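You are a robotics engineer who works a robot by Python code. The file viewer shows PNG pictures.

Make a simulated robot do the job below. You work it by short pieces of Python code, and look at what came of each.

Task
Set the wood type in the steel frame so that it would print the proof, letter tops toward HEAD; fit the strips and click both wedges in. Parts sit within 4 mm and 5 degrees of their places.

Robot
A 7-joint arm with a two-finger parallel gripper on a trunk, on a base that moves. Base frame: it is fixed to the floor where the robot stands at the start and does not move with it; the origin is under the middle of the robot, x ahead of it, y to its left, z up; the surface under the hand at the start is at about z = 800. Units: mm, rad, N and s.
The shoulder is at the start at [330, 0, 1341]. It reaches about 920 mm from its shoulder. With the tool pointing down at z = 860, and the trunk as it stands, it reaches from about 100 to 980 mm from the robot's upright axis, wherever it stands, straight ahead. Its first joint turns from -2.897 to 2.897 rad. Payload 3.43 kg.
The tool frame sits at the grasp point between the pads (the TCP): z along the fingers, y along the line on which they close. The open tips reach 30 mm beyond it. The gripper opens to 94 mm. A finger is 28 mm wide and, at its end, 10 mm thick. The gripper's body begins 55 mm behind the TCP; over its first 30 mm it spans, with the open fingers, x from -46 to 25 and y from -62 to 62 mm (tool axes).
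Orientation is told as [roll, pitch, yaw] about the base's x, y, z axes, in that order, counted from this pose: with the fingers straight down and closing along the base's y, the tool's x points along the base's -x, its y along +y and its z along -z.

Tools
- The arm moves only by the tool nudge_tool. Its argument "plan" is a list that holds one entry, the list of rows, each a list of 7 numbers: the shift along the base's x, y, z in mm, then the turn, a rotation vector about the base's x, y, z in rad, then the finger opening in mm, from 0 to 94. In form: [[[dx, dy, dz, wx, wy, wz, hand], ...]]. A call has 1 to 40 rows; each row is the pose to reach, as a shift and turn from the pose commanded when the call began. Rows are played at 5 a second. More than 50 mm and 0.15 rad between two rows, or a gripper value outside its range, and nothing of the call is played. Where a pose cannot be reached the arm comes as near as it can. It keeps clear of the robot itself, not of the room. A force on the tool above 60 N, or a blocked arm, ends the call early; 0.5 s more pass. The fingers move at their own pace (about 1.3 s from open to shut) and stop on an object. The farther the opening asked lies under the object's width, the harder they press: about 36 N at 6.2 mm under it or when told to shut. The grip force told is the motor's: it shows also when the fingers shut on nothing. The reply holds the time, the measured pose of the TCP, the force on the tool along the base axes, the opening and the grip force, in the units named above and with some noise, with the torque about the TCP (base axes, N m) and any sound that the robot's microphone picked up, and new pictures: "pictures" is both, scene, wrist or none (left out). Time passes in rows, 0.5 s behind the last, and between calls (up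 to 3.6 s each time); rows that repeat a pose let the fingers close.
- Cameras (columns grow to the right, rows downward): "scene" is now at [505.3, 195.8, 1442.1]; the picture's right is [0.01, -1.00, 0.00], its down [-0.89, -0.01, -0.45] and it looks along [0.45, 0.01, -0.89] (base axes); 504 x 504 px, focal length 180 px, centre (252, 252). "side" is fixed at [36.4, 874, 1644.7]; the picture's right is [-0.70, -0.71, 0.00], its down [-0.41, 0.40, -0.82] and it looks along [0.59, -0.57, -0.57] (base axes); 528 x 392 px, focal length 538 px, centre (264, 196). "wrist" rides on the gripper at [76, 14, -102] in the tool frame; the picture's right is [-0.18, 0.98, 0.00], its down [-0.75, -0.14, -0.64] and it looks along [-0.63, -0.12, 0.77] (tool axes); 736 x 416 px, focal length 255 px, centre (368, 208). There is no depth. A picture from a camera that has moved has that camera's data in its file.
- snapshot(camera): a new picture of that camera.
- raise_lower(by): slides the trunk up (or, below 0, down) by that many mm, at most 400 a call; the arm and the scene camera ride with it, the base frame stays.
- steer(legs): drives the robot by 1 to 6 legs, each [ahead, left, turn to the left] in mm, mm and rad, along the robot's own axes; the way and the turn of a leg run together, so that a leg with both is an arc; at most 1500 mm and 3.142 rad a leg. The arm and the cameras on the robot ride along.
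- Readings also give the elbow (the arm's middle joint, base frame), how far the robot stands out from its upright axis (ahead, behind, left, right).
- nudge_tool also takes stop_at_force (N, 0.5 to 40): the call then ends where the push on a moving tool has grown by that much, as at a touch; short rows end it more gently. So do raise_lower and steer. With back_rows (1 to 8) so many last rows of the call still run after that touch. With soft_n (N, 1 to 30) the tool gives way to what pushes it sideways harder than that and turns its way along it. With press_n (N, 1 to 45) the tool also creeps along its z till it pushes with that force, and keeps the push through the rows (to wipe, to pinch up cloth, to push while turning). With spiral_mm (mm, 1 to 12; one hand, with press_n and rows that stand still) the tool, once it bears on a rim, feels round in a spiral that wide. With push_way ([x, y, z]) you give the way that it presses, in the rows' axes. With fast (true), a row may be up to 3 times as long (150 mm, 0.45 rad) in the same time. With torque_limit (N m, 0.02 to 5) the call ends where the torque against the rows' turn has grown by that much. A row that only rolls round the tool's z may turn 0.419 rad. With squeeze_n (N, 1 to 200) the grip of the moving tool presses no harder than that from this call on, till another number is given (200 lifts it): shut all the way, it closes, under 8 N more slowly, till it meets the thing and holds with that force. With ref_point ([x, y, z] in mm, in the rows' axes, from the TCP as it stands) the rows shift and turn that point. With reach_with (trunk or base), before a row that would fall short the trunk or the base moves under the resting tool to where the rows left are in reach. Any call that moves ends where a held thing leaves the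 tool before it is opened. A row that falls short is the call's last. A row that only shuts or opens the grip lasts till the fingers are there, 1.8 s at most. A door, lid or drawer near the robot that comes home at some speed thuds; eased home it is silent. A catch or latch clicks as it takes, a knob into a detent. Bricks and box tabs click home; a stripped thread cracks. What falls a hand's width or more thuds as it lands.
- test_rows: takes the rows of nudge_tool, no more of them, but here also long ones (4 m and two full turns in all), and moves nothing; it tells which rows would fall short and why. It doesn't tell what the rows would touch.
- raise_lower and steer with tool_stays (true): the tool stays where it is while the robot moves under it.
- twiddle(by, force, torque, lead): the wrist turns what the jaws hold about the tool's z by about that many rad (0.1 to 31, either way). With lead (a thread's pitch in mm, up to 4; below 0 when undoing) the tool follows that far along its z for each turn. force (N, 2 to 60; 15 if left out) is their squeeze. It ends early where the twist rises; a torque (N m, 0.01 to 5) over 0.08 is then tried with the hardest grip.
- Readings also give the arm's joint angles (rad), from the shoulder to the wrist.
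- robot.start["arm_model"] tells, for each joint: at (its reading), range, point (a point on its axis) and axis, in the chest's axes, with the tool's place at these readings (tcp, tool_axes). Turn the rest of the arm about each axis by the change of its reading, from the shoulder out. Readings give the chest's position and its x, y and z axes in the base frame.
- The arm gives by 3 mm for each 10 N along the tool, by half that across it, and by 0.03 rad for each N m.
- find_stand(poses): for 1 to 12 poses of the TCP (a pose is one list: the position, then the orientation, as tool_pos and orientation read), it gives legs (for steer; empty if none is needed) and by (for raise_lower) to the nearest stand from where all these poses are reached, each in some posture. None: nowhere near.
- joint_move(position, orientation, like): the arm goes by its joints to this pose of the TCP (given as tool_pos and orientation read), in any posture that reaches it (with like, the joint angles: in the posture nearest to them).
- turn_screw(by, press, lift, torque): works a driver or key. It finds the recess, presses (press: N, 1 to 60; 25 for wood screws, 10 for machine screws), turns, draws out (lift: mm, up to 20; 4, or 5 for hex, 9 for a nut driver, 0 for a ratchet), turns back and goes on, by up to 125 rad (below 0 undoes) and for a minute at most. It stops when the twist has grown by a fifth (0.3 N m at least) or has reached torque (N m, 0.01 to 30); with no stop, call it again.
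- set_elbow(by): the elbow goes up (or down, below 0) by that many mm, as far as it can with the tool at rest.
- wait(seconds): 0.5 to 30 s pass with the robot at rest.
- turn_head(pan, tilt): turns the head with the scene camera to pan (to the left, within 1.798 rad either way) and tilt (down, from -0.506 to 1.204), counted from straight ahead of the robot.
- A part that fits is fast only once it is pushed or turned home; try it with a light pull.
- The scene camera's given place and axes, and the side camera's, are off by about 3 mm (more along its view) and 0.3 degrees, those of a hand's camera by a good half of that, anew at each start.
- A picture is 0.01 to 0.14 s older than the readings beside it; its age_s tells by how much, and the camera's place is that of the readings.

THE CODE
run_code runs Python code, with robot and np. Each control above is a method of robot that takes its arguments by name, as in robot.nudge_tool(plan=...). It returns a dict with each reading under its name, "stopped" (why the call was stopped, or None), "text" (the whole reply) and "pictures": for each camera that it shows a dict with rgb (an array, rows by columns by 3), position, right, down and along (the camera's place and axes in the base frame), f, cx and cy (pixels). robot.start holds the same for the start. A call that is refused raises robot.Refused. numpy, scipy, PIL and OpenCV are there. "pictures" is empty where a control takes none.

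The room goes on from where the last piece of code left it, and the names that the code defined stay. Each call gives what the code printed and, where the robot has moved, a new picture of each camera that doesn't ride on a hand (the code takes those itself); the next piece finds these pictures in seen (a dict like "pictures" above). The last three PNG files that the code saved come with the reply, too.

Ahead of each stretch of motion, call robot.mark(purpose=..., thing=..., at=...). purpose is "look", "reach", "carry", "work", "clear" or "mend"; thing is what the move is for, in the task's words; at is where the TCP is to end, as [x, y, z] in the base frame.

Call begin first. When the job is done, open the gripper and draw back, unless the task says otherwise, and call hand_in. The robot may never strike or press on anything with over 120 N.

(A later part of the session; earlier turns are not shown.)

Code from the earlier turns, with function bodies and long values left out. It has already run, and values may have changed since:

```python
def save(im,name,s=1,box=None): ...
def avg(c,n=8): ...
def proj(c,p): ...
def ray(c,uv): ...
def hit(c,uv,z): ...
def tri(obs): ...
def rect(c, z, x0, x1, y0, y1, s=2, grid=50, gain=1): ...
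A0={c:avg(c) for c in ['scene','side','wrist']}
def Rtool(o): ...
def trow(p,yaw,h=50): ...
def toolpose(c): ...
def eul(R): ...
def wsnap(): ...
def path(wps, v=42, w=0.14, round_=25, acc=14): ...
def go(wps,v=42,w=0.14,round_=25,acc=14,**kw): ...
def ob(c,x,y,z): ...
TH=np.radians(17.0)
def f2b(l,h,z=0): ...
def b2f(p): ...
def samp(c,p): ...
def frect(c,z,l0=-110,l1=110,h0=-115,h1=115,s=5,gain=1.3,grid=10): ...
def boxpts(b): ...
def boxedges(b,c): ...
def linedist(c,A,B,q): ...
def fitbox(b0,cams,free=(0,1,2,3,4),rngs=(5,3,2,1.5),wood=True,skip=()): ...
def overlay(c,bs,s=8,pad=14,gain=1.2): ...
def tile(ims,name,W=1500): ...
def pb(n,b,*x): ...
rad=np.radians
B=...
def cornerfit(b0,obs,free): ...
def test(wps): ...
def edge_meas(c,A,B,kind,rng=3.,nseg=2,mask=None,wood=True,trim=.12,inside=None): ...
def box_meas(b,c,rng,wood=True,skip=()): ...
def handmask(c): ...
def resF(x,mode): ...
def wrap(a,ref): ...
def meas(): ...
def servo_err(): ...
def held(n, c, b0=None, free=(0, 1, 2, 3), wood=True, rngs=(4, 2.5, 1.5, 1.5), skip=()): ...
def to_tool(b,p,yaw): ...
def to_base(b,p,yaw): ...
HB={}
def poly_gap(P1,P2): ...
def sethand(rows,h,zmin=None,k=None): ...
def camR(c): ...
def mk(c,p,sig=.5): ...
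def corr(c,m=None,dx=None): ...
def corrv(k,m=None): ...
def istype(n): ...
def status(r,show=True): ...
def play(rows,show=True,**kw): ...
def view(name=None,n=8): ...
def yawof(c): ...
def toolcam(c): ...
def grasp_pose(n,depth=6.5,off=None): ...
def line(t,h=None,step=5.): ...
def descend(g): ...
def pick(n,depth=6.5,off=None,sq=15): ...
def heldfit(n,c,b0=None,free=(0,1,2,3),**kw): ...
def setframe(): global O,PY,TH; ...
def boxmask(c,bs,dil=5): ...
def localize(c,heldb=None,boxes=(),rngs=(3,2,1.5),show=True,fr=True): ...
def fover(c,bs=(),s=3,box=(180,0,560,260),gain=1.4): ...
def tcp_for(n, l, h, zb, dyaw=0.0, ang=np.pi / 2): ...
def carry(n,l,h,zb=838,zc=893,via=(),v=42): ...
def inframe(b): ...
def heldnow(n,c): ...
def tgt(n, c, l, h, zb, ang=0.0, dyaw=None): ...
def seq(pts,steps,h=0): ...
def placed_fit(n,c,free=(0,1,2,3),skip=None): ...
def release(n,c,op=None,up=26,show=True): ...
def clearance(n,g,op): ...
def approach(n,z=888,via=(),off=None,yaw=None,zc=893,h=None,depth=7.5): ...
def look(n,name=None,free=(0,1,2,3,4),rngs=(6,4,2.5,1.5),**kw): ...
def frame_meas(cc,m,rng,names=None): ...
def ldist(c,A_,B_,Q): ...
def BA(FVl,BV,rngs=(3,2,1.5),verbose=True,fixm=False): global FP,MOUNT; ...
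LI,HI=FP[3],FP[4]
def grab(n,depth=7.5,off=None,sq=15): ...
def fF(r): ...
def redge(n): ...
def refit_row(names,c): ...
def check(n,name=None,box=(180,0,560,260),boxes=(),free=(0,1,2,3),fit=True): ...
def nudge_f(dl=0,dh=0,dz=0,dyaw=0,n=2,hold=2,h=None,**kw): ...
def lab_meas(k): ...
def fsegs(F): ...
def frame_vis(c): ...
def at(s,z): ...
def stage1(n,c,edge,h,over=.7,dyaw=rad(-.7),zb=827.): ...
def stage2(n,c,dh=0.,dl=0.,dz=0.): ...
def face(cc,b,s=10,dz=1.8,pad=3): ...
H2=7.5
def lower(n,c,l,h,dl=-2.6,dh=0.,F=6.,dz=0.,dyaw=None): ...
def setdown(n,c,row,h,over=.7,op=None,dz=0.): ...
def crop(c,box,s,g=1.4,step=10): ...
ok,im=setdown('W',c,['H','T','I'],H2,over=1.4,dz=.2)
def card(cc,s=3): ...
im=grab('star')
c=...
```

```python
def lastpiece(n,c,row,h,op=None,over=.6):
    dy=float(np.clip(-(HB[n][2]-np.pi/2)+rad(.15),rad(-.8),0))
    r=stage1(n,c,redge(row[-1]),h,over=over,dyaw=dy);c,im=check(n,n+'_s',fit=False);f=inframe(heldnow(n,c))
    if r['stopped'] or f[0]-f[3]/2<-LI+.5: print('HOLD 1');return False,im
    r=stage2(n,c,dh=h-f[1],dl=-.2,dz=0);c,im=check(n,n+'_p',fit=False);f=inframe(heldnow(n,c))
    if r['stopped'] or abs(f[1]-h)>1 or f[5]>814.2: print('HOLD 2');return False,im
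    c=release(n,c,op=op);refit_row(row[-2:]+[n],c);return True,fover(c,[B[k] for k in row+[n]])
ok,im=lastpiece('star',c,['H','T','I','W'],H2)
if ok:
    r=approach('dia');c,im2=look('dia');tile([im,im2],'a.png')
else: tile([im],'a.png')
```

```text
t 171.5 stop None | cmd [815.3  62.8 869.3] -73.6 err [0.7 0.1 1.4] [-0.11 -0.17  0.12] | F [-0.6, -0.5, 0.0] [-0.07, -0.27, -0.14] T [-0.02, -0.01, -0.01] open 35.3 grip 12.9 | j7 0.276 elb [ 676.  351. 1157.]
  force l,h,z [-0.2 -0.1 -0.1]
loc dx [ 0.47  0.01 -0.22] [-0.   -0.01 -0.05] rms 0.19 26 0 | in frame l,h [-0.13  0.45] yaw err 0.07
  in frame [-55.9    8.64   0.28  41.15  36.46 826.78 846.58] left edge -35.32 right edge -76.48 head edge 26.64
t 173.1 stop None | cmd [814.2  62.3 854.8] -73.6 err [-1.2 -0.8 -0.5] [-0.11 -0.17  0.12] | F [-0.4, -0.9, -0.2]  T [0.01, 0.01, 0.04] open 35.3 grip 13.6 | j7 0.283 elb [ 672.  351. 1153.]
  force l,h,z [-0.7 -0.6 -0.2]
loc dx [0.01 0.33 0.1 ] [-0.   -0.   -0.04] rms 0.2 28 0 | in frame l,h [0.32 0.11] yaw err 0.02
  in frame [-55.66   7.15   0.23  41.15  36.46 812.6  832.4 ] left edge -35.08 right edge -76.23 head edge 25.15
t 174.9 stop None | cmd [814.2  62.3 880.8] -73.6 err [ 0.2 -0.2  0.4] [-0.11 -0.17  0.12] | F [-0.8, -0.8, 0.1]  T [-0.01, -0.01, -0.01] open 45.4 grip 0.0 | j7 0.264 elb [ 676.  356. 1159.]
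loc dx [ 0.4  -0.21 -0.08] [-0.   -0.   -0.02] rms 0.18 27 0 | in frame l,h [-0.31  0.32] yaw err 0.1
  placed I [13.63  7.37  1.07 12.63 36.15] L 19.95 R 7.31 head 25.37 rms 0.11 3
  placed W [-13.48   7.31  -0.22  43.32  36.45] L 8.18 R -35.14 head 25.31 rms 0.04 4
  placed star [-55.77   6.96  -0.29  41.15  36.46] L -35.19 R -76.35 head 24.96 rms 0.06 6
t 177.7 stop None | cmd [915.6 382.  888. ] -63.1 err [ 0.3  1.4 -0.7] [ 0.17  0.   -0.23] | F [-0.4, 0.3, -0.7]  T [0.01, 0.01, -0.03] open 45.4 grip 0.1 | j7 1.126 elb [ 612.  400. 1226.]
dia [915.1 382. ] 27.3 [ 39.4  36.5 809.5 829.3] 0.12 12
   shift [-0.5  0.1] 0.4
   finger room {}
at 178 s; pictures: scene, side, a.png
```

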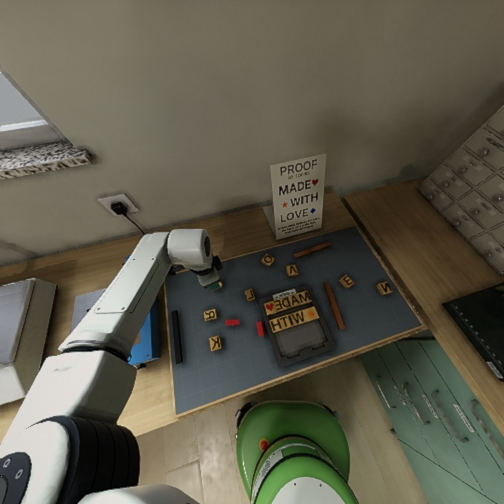

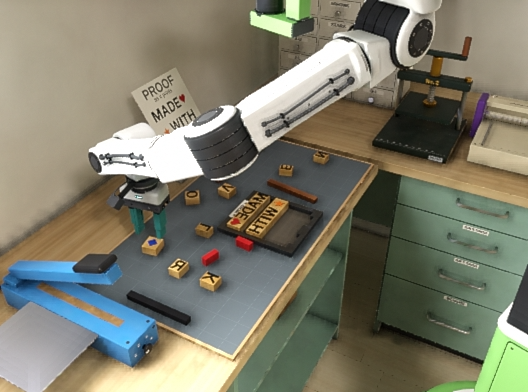

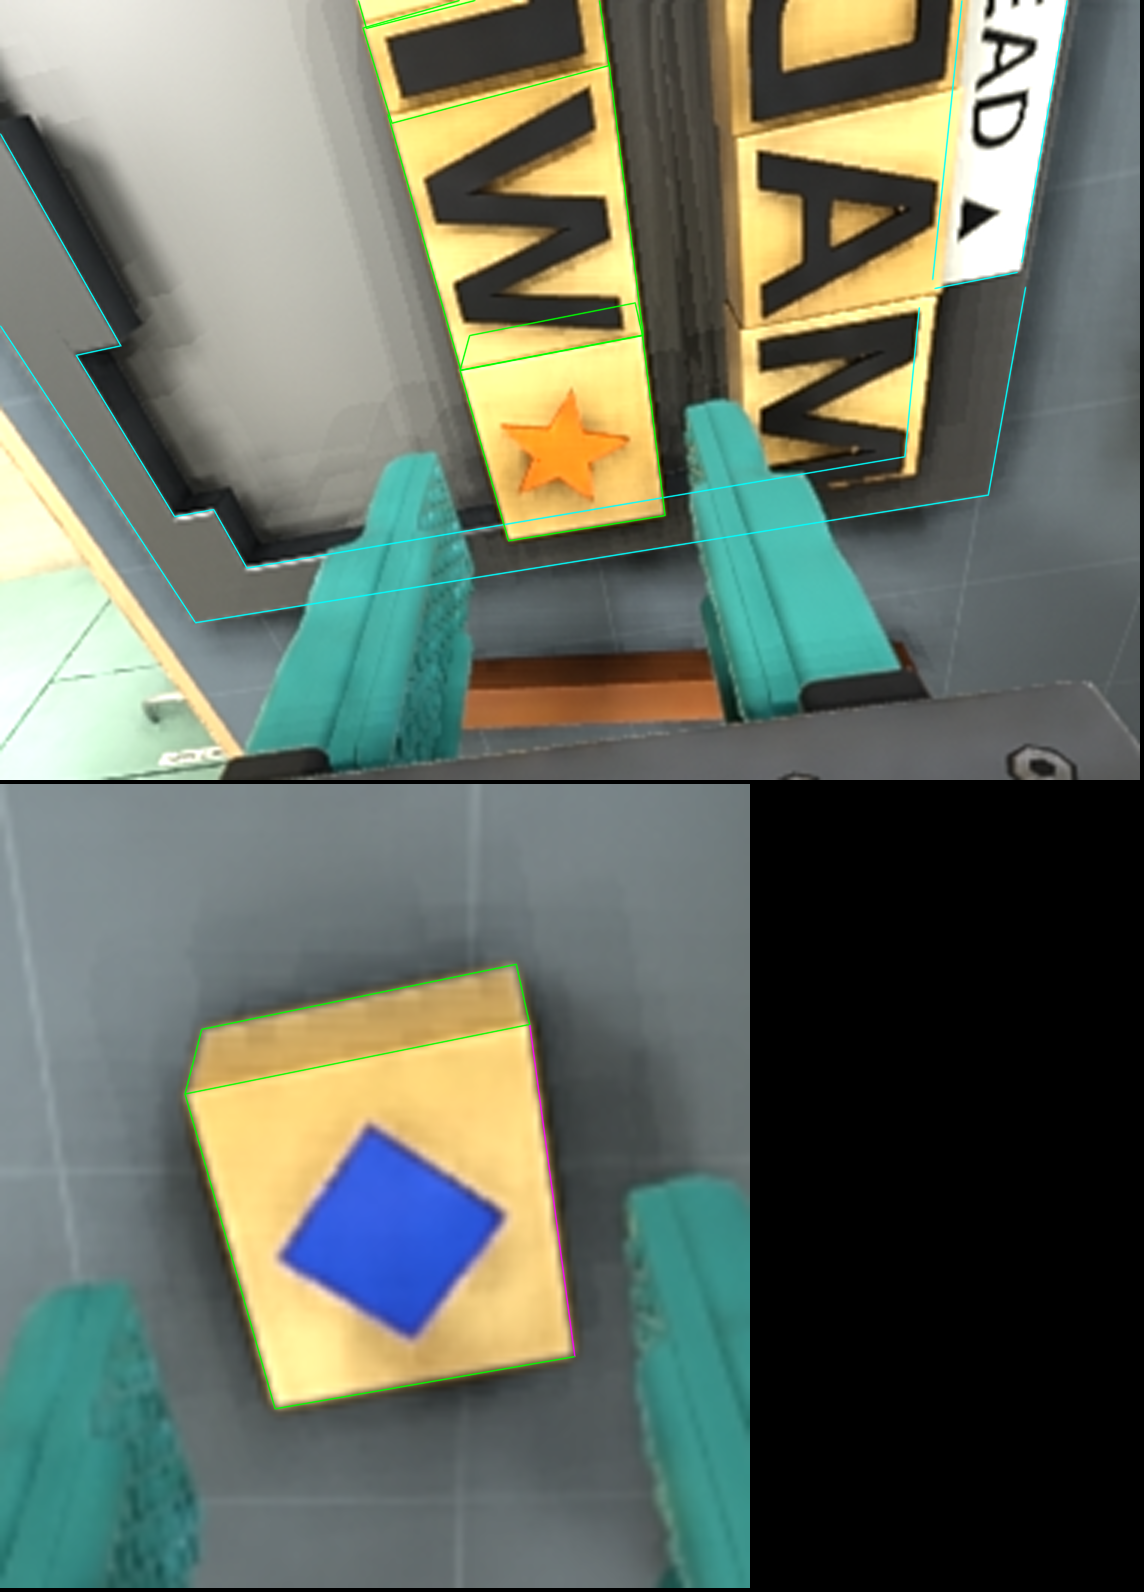

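```python
H3=-47.8
im=grab('dia')
if im is not None:
    r=carry('dia',LI-HB['dia'][3]/2-2.5,H3,zb=839)
    c,im2=check('dia','dia_h')
    tile([im,im2],'b.png')
```

```text
t 179.8 stop None | cmd [915.1 382.  851.8] -62.7 err [0.1 0.4 1.4] [ 0.   -0.06 -0.12] | F [-0.6, -0.8, 0.0]  T [0.02, 0.01, 0.0] open 45.4 grip 0.0 | j7 1.148 elb [ 618.  396. 1206.]
t 181.1 stop None | cmd [915.1 382.  851.8] -62.7 err [0.6 0.1 1.4] [ 0.   -0.06 -0.06] | F [-0.7, -0.4, 1.3] [-0.11, -0.21, 0.17] T [-0.03, -0.01, 0.01] open 35.4 grip 13.2 | j7 1.147 elb [ 621.  396. 1206.]
held dia [0.1 0.2] 90.5 [ 39.1  36.5 -42.3 -22.5] 0.17 8
t 183.8 stop None | cmd [729.2 153.4 881.3] -73.1 err [-0.3 -0.9  0.9] [0.   0.17 0.17] | F [-0.2, 0.8, 0.0]  T [-0.01, 0.0, 0.04] open 35.4 grip 13.1 | j7 0.476 elb [ 538.  396. 1198.]
held dia [-0.1  0.2] 90.5 [ 38.9  36.5 -42.3 -22.5] 0.12 8
loc dx [-0.03 -0.58  0.83] [-0.    0.01  0.09] rms 0.2 25 0 | in frame l,h [-0.55 -0.2 ] yaw err 0.14
  in frame [ 55.22 -47.98   0.69  38.94  36.51 839.83 859.63] left edge 74.7 right edge 35.75 head edge -29.98
at 184 s; pictures: scene, side, b.png
```

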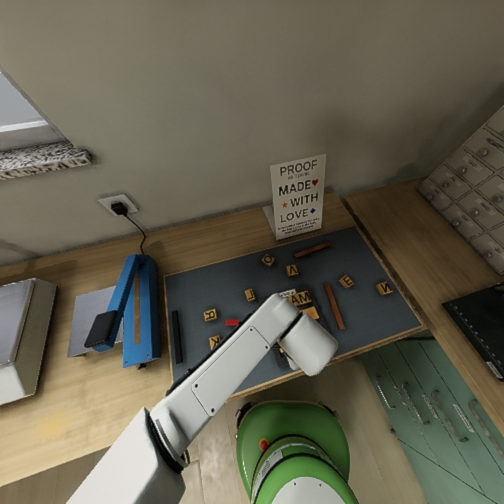

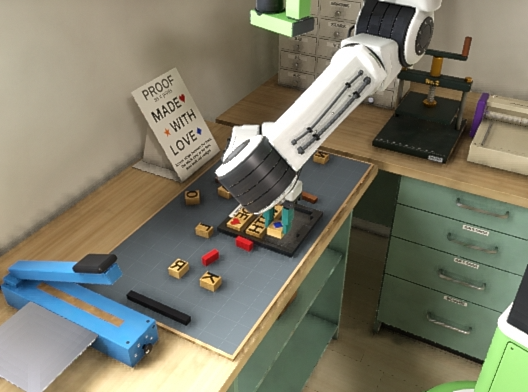

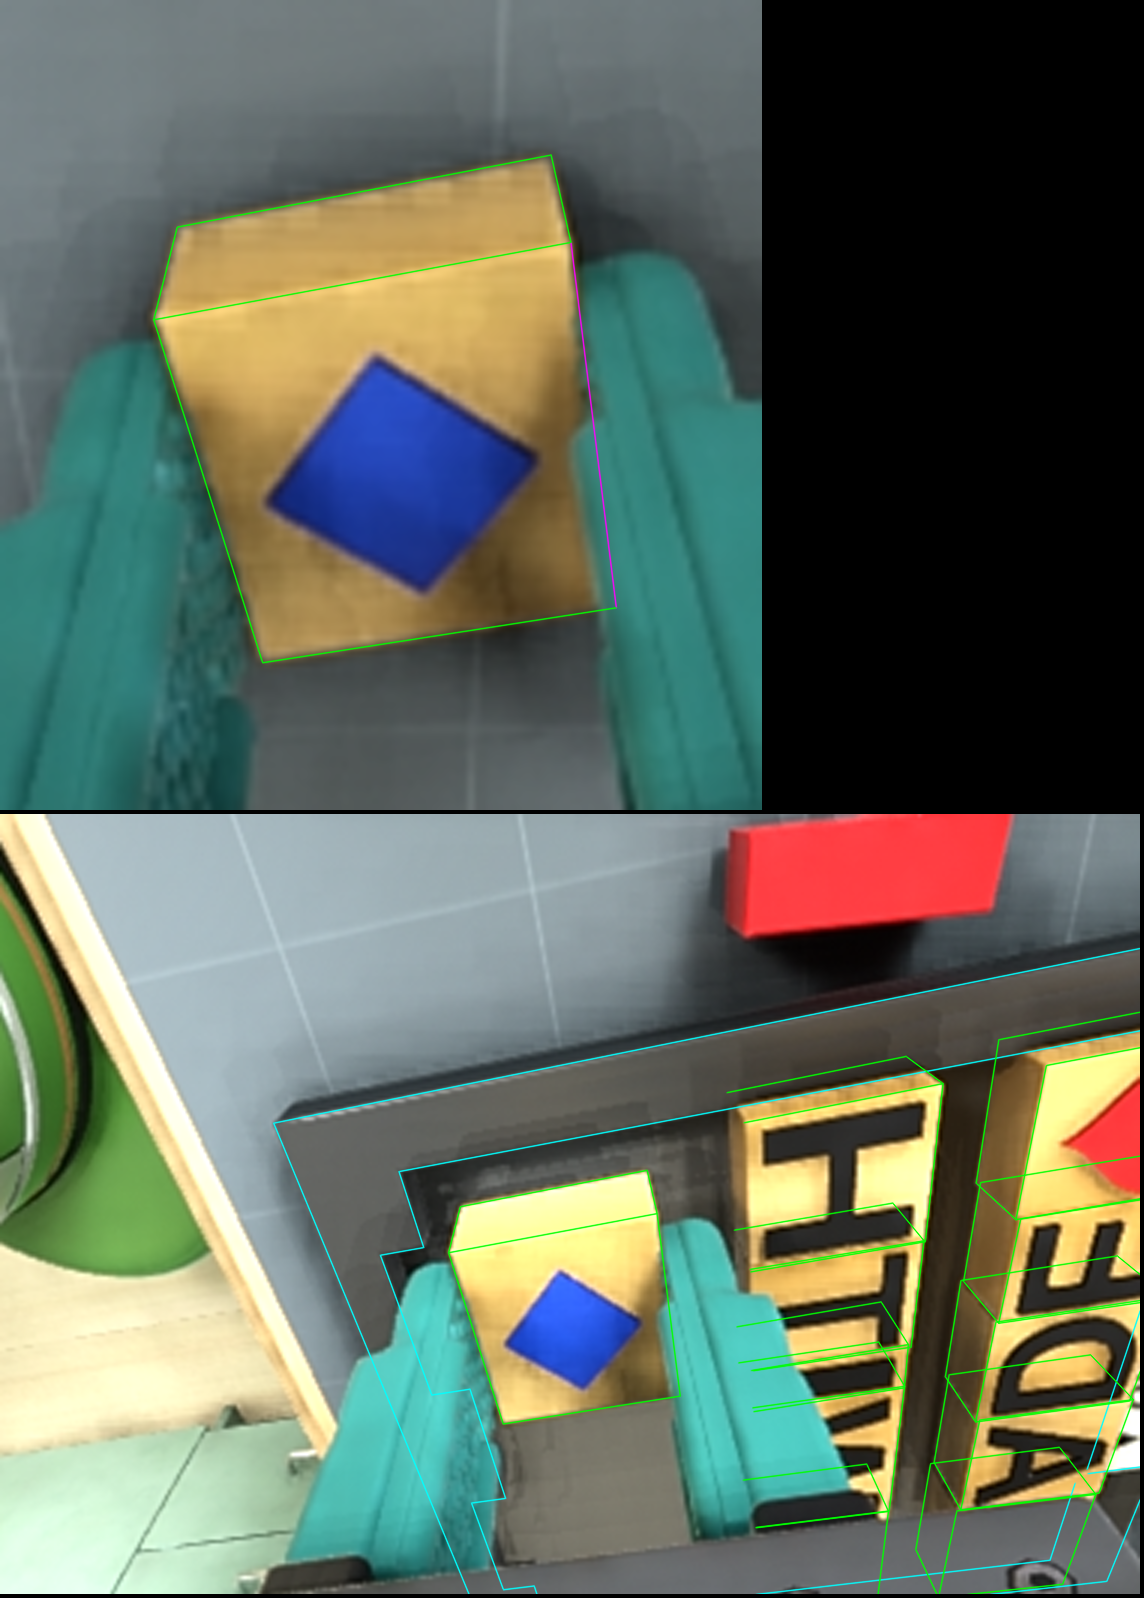

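```python
ok,im=setdown('dia',c,[],H3,over=.5,dz=0.)
tile([im],'a.png')
b=B['E2'];q=f2b(26,H3)
for psi,pl in [(-235.8,-73),(124.2,-73),(-55.8,107)]:
    print(psi,test([(b[0],b[1],890,rad(psi),45),(b[0],b[1],852,rad(psi),45),(b[0],b[1],890,rad(psi),45),(q[0],q[1],890,rad(pl),45),(q[0],q[1],855,rad(pl),45)]))
```

```text
t 186.0 stop None | cmd [728.3 156.8 854.8] -73.6 err [-0.6 -1.4  0.5] [-0.11  0.    0.07] | F [1.0, -2.0, 0.2]  T [-0.04, 0.0, 0.07] open 35.4 grip 13.4 | j7 0.51 elb [ 538.  396. 1191.]
  force l,h,z [-2.2  0.4  0.2]
loc dx [ 0.43 -0.47  1.09] [ 0.01 -0.   -0.  ] rms 0.19 22 0 | in frame l,h [-0.57  0.28] yaw err 0.03
  in frame [ 58.63 -47.32  -0.01  38.94  36.51 813.59 833.39] left edge 78.1 right edge 39.16 head edge -29.32
t 187.9 stop None | cmd [728.3 156.8 880.8] -73.6 err [-0.   0.5  0.7] [-0.11  0.    0.07] | F [0.3, 0.1, -0.2]  T [0.02, 0.0, -0.02] open 45.3 grip 0.0 | j7 0.494 elb [ 538.  400. 1203.]
loc dx [0.06 0.62 0.36] [ 0.01 -0.01 -0.  ] rms 0.16 24 0 | in frame l,h [0.58 0.24] yaw err 0.09
  placed dia [ 58.2  -47.49  -0.21  38.94  36.51] L 77.68 R 38.73 head -29.49 rms 0.16 8
-235.8 every row is in reach
124.2 every row is in reach
-55.8 every row is in reach
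at 188 s; pictures: scene, side, a.png
```

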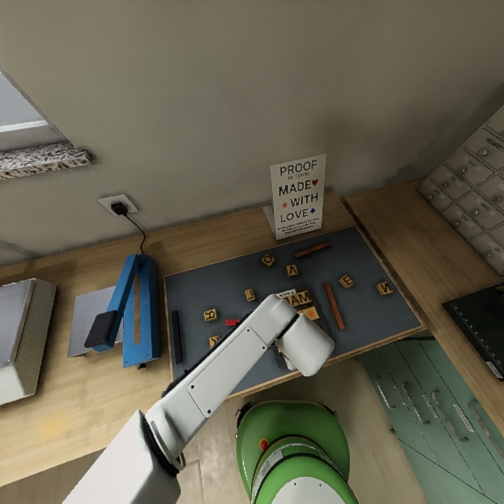

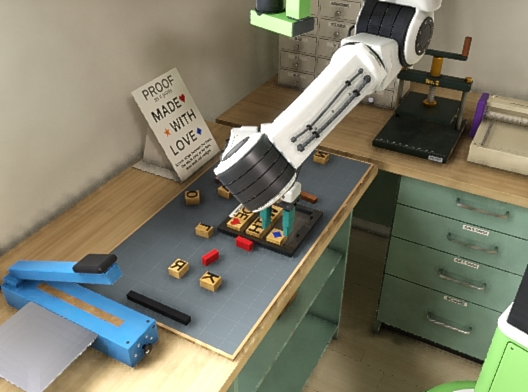

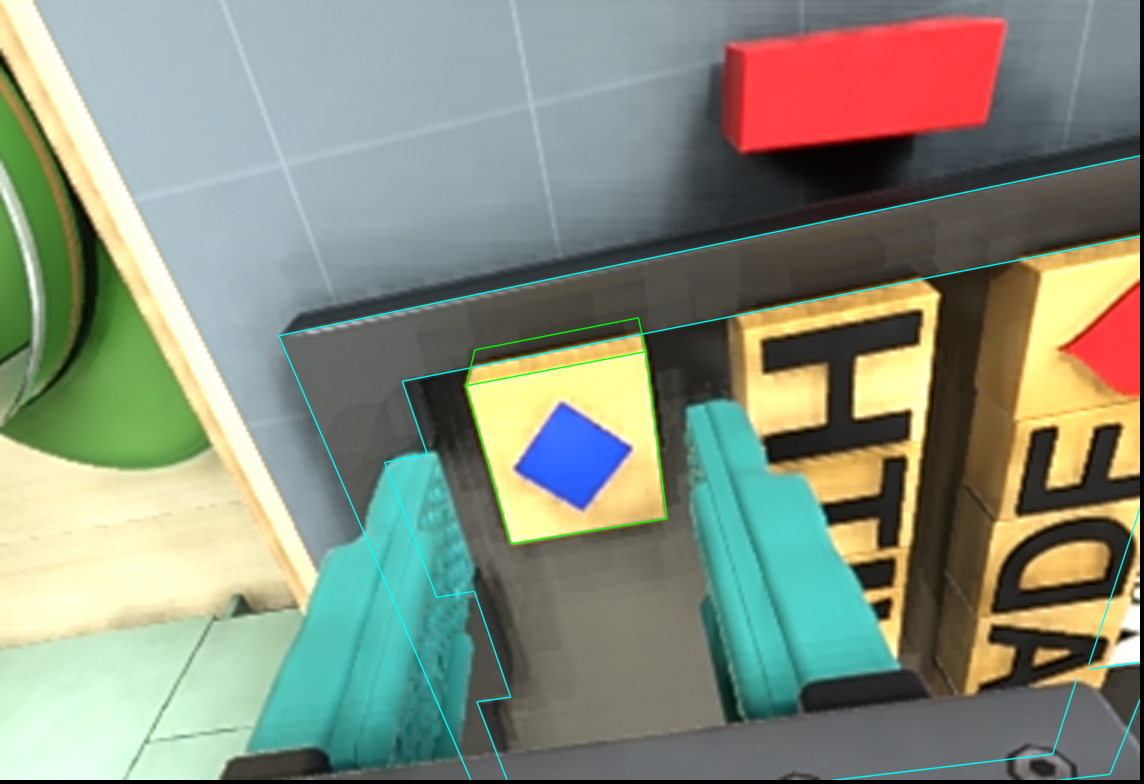

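```python
def heldnow(n,c):
    cc=corr(c);b=to_base(HB[n],cc['p'],yawof(cc))
    if istype(n): b[2]=TH+((b[2]-TH+np.pi/2)%np.pi-np.pi/2)
    return b
B['E2'][2]=rad(34.2);B['E2'][3]=25.3;B['E2'][4]=36.2
r=approach('E2',off=2.3);c,im2=look('E2');print(clearance('E2',grasp_pose('E2',7.5,2.3),45));tile([im2],'b.png')
```

```text
t 190.6 stop None | cmd [924.2 -80.  888. ] -55.8 err [-1.7 -1.5  0.7] [ 0.11  0.23 -0.18] | F [-0.4, 0.6, 0.4]  T [-0.03, 0.02, 0.0] open 45.3 grip 0.1 | j7 0.005 elb [ 767.  213. 1085.]
E2 [926.4 -81.4] 33.9 [ 25.4  36.3 809.5 829.3] 0.08 12
   shift [1.  0.5] -0.3
   finger room {}
{}
at 191 s; pictures: scene, side, b.png
```

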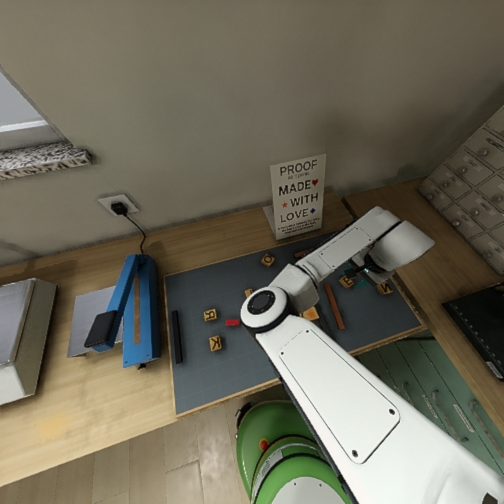

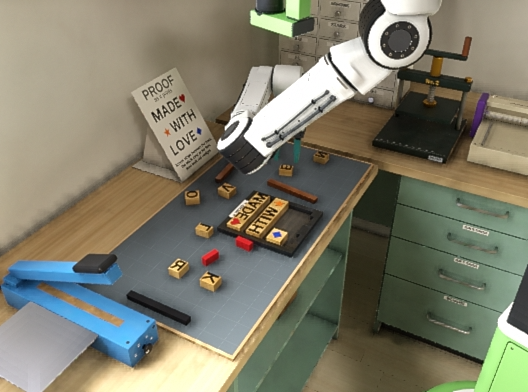

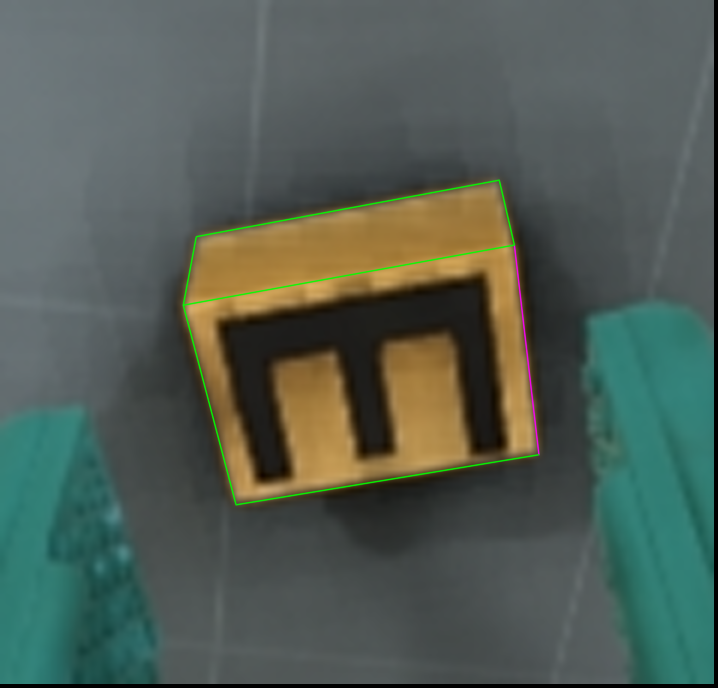

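```python
PY=TH+np.pi/2
im=grab('E2',off=2.4)
if im is not None:
    r=carry('E2',redge('dia')-HB['E2'][3]/2-3,H3,zb=839)
    c,im2=check('E2','E2_h')
    tile([im,im2],'c.png')
```

```text
t 192.5 stop None | cmd [925.1 -79.4 851.8] -56.1 err [ 1.  -0.2  0.4] [0.11 0.23 0.15] | F [0.6, 0.7, -0.6]  T [0.01, -0.04, -0.01] open 45.3 grip 0.1 | j7 0.047 elb [ 762.  206. 1074.]
t 193.7 stop None | cmd [925.1 -79.4 851.8] -56.1 err [ 0.5 -0.3  0.5] [0.11 0.23 0.15] | F [-0.8, -0.4, 2.0] [-0.13, 0.1, 0.28] T [-0.01, -0.04, -0.01] open 35.4 grip 12.8 | j7 0.047 elb [ 762.  206. 1074.]
held E2 [2.9 0. ] 90.0 [ 25.3  36.3 -42.3 -22.5] 0.14 6
t 199.2 stop None | cmd [739.7 119.5 881.3] 106.9 err [ 0.1  0.1 -0.3] [ 0.06  0.29 -0.09] | F [0.6, 0.0, 0.4]  T [-0.01, 0.01, 0.03] open 35.3 grip 12.9 | j7 -2.194 elb [ 440.  272. 1056.]
held E2 [3.3 0.1] 90.6 [ 25.3  36.3 -42.3 -22.5] 0.08 7
loc dx [ 0.24 -0.02 -0.27] [-0.01  0.01  0.  ] rms 0.29 21 0 | in frame l,h [-0.09  0.22] yaw err -0.15
  in frame [ 23.36 -47.63   0.49  25.29  36.26 838.73 858.53] left edge 36.0 right edge 10.72 head edge -29.63
at 199 s; pictures: scene, side, c.png
```

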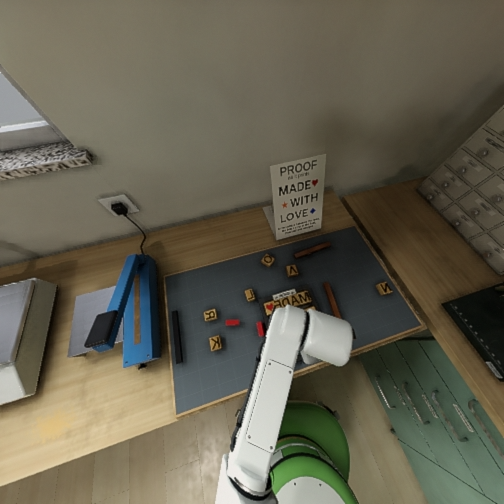

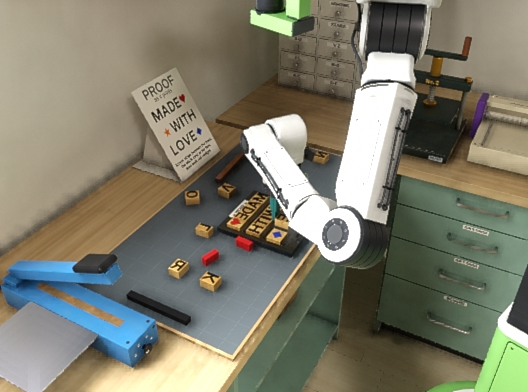

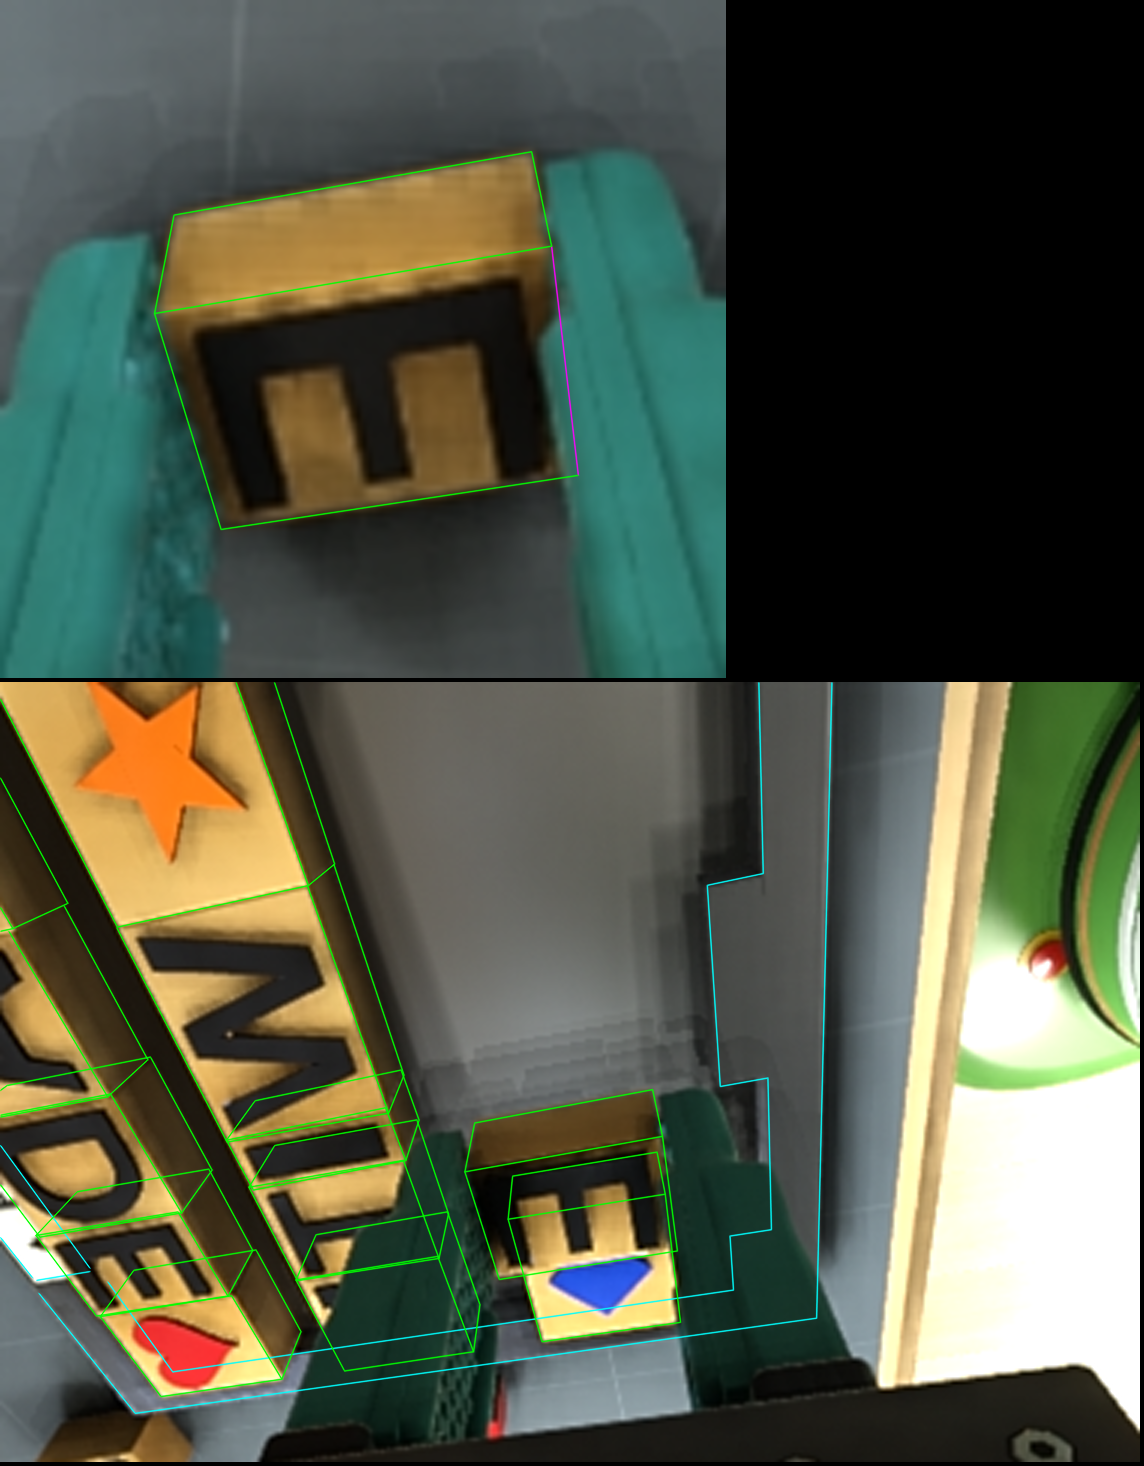

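```python
r=lower('E2',c,redge('dia')-HB['E2'][3]/2+.7,H3,dl=-3.2,dz=.1)
c,im=check('E2','E2_p',fit=False);f=inframe(heldnow('E2',c))
if not r['stopped'] and abs(f[1]-H3)<1.1:
    c=release('E2',c);B['E2']=placed_fit('E2',c,free=(0,1,2),skip=[(3,0)]);im=fover(c,[B['E2'],B['dia']])
    PY=TH-np.pi/2
    r=approach('V');c,im2=look('V');tile([im,im2],'a.png')
else: tile([im],'a.png')
```

```text
t 201.3 stop None | cmd [738.5 122.7 854.9] 106.6 err [-0.4  0.4 -0.2] [0.17 0.4  0.3 ] | F [0.4, -1.1, -1.2]  T [-0.05, -0.03, 0.02] open 35.3 grip 13.1 | j7 -2.178 elb [ 442.  268. 1060.]
  force l,h,z [-1.2  0.1 -1.2]
loc dx [ 0.35 -0.33 -0.12] [-0.01 -0.01  0.01] rms 0.32 17 0 | in frame l,h [-0.42  0.24] yaw err 0.14
  in frame [ 26.46 -47.81   0.39  25.29  36.26 812.48 832.28] left edge 39.1 right edge 13.81 head edge -29.81
t 203.2 stop None | cmd [738.5 122.7 880.9] 106.6 err [ 0.7 -0.3  0.4] [ 0.06  0.23 -0.27] | F [-0.6, -0.5, -0.5]  T [0.01, -0.02, -0.02] open 45.2 grip 0.0 | j7 -2.189 elb [ 439.  273. 1057.]
loc dx [ 0.17 -0.22 -0.06] [-0.02  0.01 -0.01] rms 0.32 22 0 | in frame l,h [-0.26  0.1 ] yaw err -0.28
  placed E2 [ 26.41 -47.71  -0.38  25.29  36.26] L 39.06 R 13.77 head -29.71 rms 0.04 10
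t 205.5 stop None | cmd [965.6 107.  888. ] 101.7 err [ 0.3 -0.7 -0.2] [ 0.06 -0.23  0.27] | F [-0.6, 0.1, -0.4]  T [-0.01, -0.04, -0.03] open 45.2 grip 0.0 | j7 -2.155 elb [ 674.  266. 1059.]
V [965.3 107.5] 191.7 [ 33.1  36.3 809.5 829.3] 0.06 12
   shift [-0.3  0.6] -0.1
   finger room {}
at 205 s; pictures: scene, side, a.png
```

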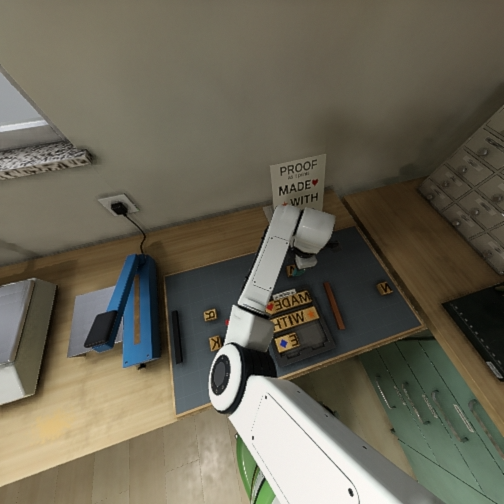

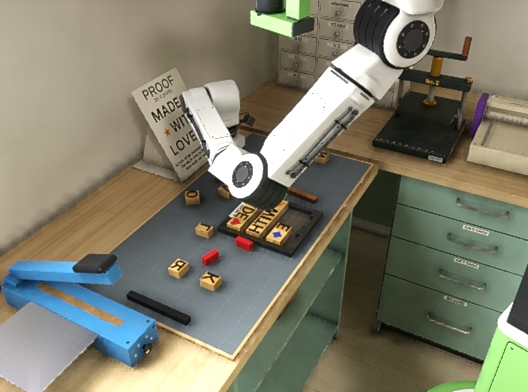

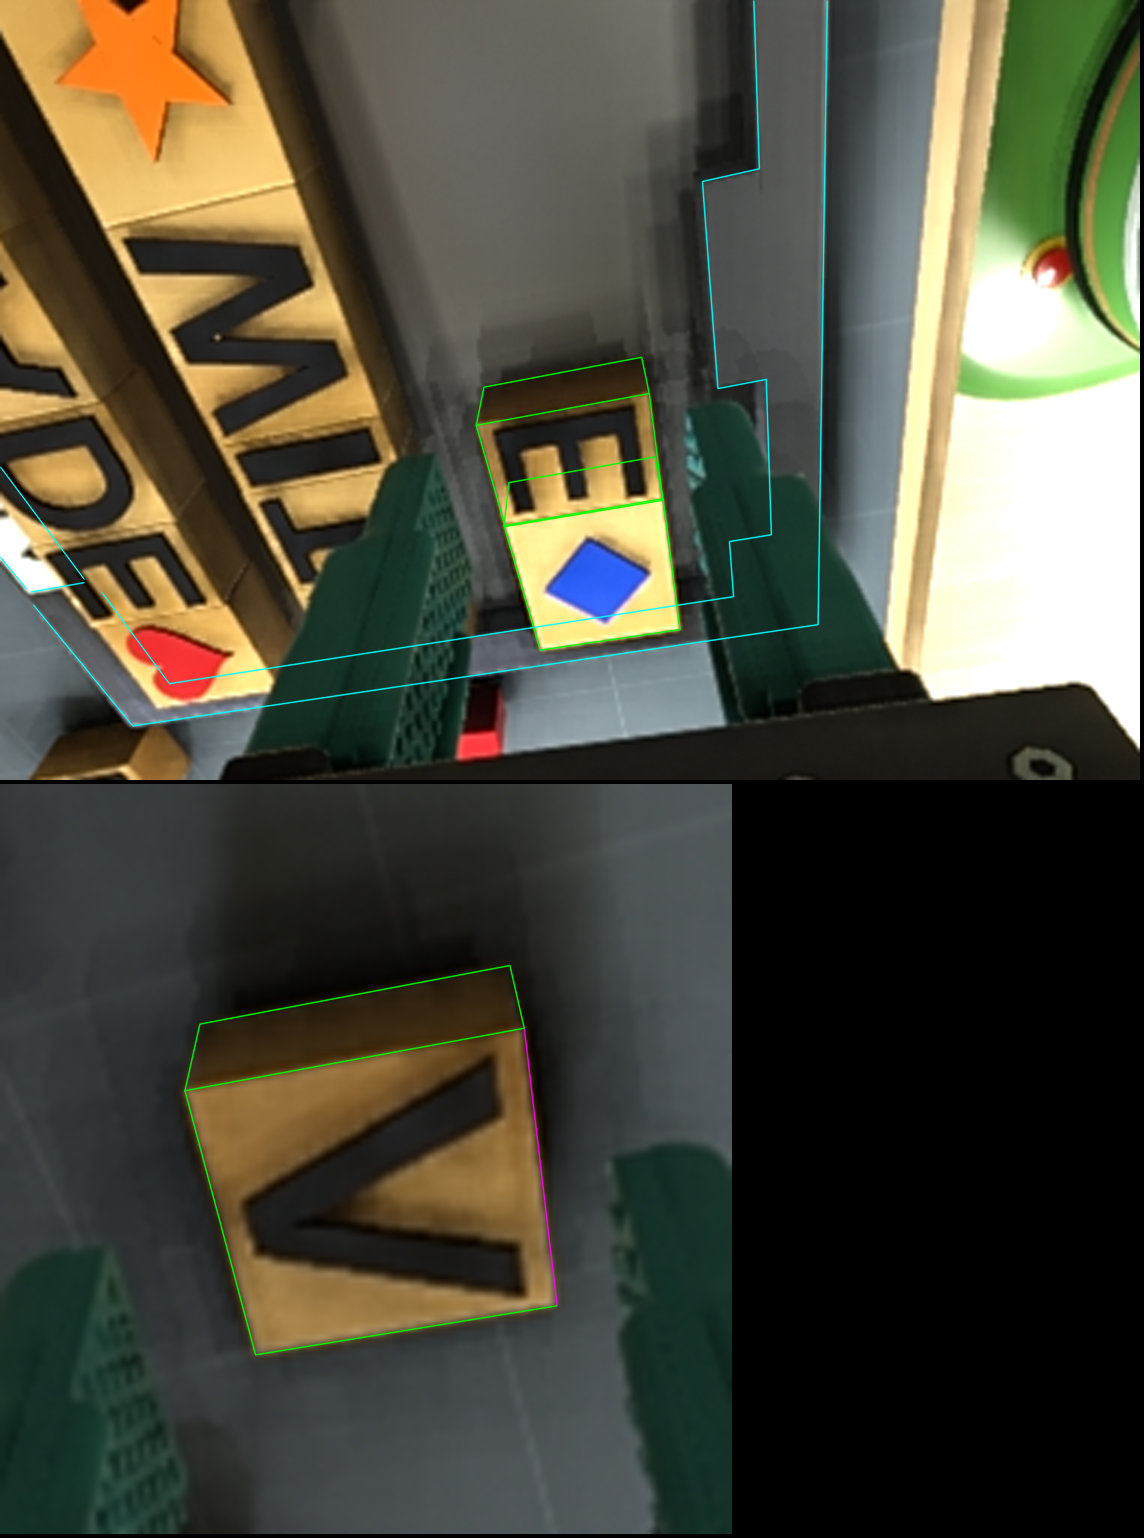

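```python
im=grab('V')
if im is not None:
    r=carry('V',redge('E2')-HB['V'][3]/2-2.5,H3,zb=839)
    c,im2=check('V','V_h');refit_row(['dia','E2'],c)
    tile([im,im2],'b.png')
```

```text
t 207.4 stop None | cmd [965.3 107.5 851.8] 101.7 err [-1.5 -0.3  0.1] [-0.06 -0.23  0.33] | F [0.0, -0.8, -0.9]  T [-0.02, 0.03, -0.03] open 45.2 grip 0.0 | j7 -2.126 elb [ 670.  261. 1052.]
t 208.8 stop None | cmd [965.3 107.5 851.8] 101.7 err [-1.2 -0.1  0.6] [ 0.   -0.23 -0.25] | F [-1.0, -0.5, 1.4] [-0.09, -0.19, 0.51] T [0.0, 0.05, 0.03] open 35.3 grip 13.1 | j7 -2.117 elb [ 667.  258. 1052.]
held V [-0.2 -0. ] 90.0 [ 32.9  36.3 -42.3 -22.5] 0.22 10
t 214.4 stop None | cmd [747.1  95.1 881.3] -73.1 err [-0.2  0.2  0. ] [-0.11  0.11  0.  ] | F [0.5, 0.3, 0.5]  T [-0.04, 0.01, 0.01] open 35.3 grip 13.5 | j7 0.047 elb [ 680.  387. 1230.]
held V [-0.6  0.1] 90.2 [ 32.9  36.3 -42.3 -22.5] 0.07 8
loc dx [0.32 0.48 0.54] [-0.   -0.02  0.01] rms 0.21 25 0 | in frame l,h [0.36 0.44] yaw err -0.06
  in frame [ -4.41 -47.18   0.18  32.94  36.35 839.54 859.34] left edge 12.06 right edge -20.88 head edge -29.18
  placed dia [ 58.2  -47.5    0.11  38.94  36.51] L 77.67 R 38.73 head -29.5 rms 0.06 3
  placed E2 [ 25.83 -47.57  -0.72  25.29  36.26] L 38.47 R 13.19 head -29.57 rms 0.11 6
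at 214 s; pictures: scene, side, b.png
```

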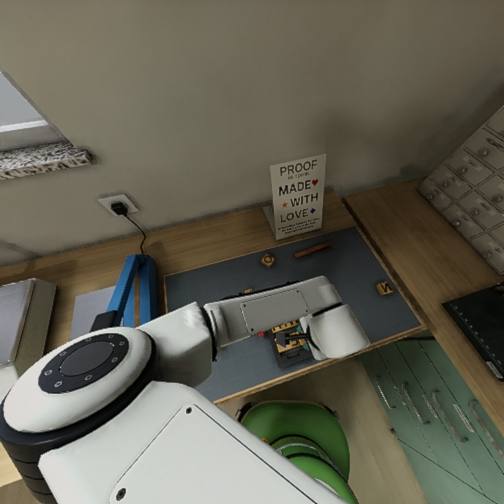

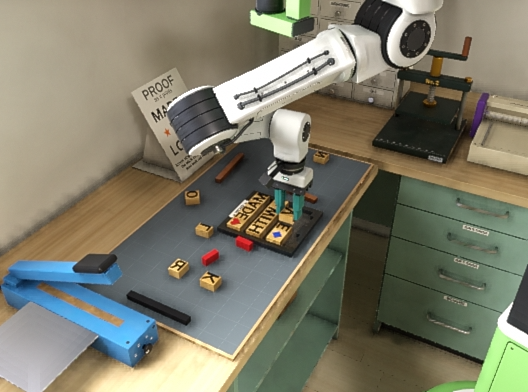

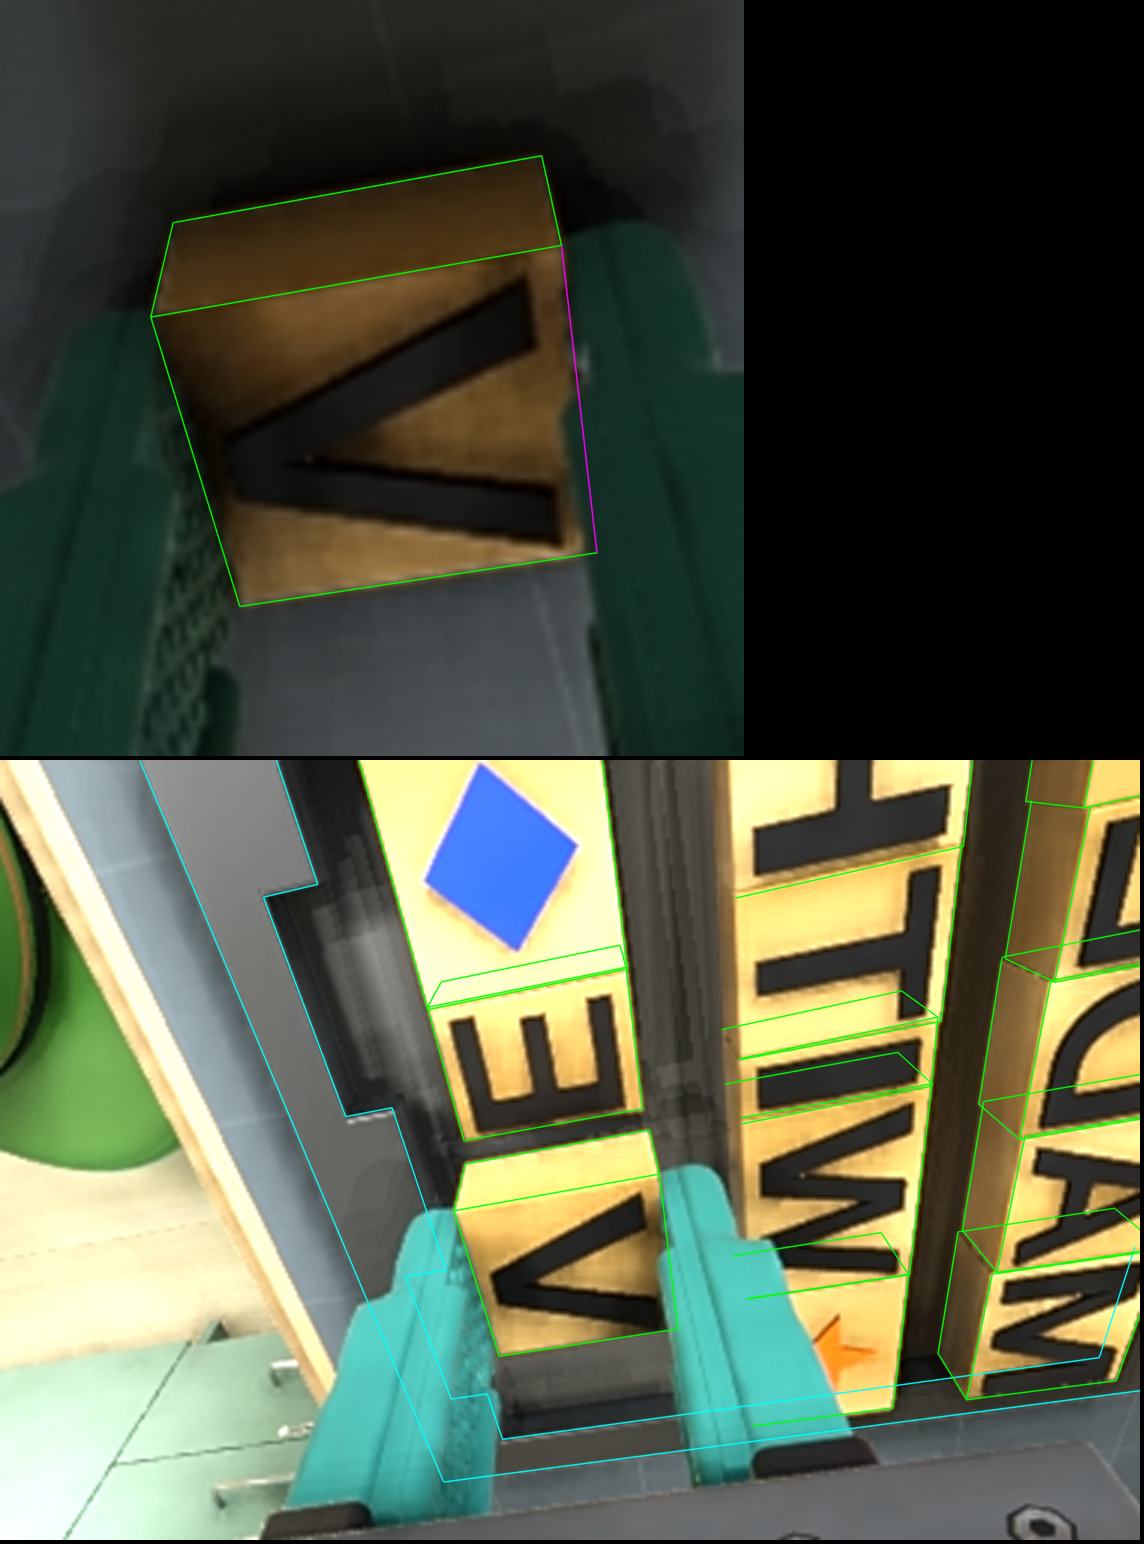

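```python
ok,im=setdown('V',c,['dia','E2'],H3,over=1.2,dz=0.)
if ok:
    r=approach('O');c,im2=look('O');tile([im,im2],'a.png')
else: tile([im],'a.png')
```

```text
t 216.6 stop None | cmd [745.9  97.1 854.8] -73.1 err [0.  0.1 1.2] [-0.11  0.06  0.08] | F [0.7, -0.7, 1.1]  T [-0.01, -0.07, -0.02] open 35.3 grip 13.5 | j7 0.061 elb [ 677.  384. 1220.]
  force l,h,z [-0.9  0.5  1.1]
loc dx [-0.16 -0.2   0.69] [-0.01 -0.01  0.02] rms 0.22 16 0 | in frame l,h [-0.14 -0.21] yaw err 0.17
  in frame [ -2.58 -48.46   0.33  32.94  36.35 813.19 832.99] left edge 13.89 right edge -19.05 head edge -30.46
t 218.4 stop None | cmd [745.9  97.1 880.8] -73.1 err [ 0.5  0.4 -0.3] [-0.11  0.06  0.08] | F [-0.8, 0.4, 1.4]  T [0.0, 0.01, -0.02] open 45.0 grip 0.0 | j7 0.049 elb [ 679.  385. 1235.]
loc dx [-0.09  0.49 -0.38] [-0.   -0.01  0.01] rms 0.19 26 0 | in frame l,h [0.5  0.06] yaw err 0.09
  placed dia [ 58.2  -47.49   0.03  38.94  36.51] L 77.68 R 38.73 head -29.49 rms 0.09 4
  placed E2 [ 25.83 -47.58  -0.4   25.29  36.26] L 38.47 R 13.19 head -29.58 rms 0.16 4
  placed V [ -3.26 -48.61  -0.09  32.94  36.35] L 13.21 R -19.73 head -30.61 rms 0.14 6
t 220.8 stop None | cmd [1006.9  192.9  888. ] -35.9 err [ 0.7  0.  -1.6] [ 0.06  0.23 -0.06] | F [-0.4, -1.2, 0.0]  T [-0.01, -0.02, 0.0] open 45.0 grip 0.1 | j7 0.173 elb [ 751.  346. 1232.]
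O [1006.5  193.5] 54.3 [ 34.5  36.6 809.5 829.3] 0.08 12
   shift [-0.4  0.6] 0.3
   finger room {}
at 221 s; pictures: scene, side, a.png
```

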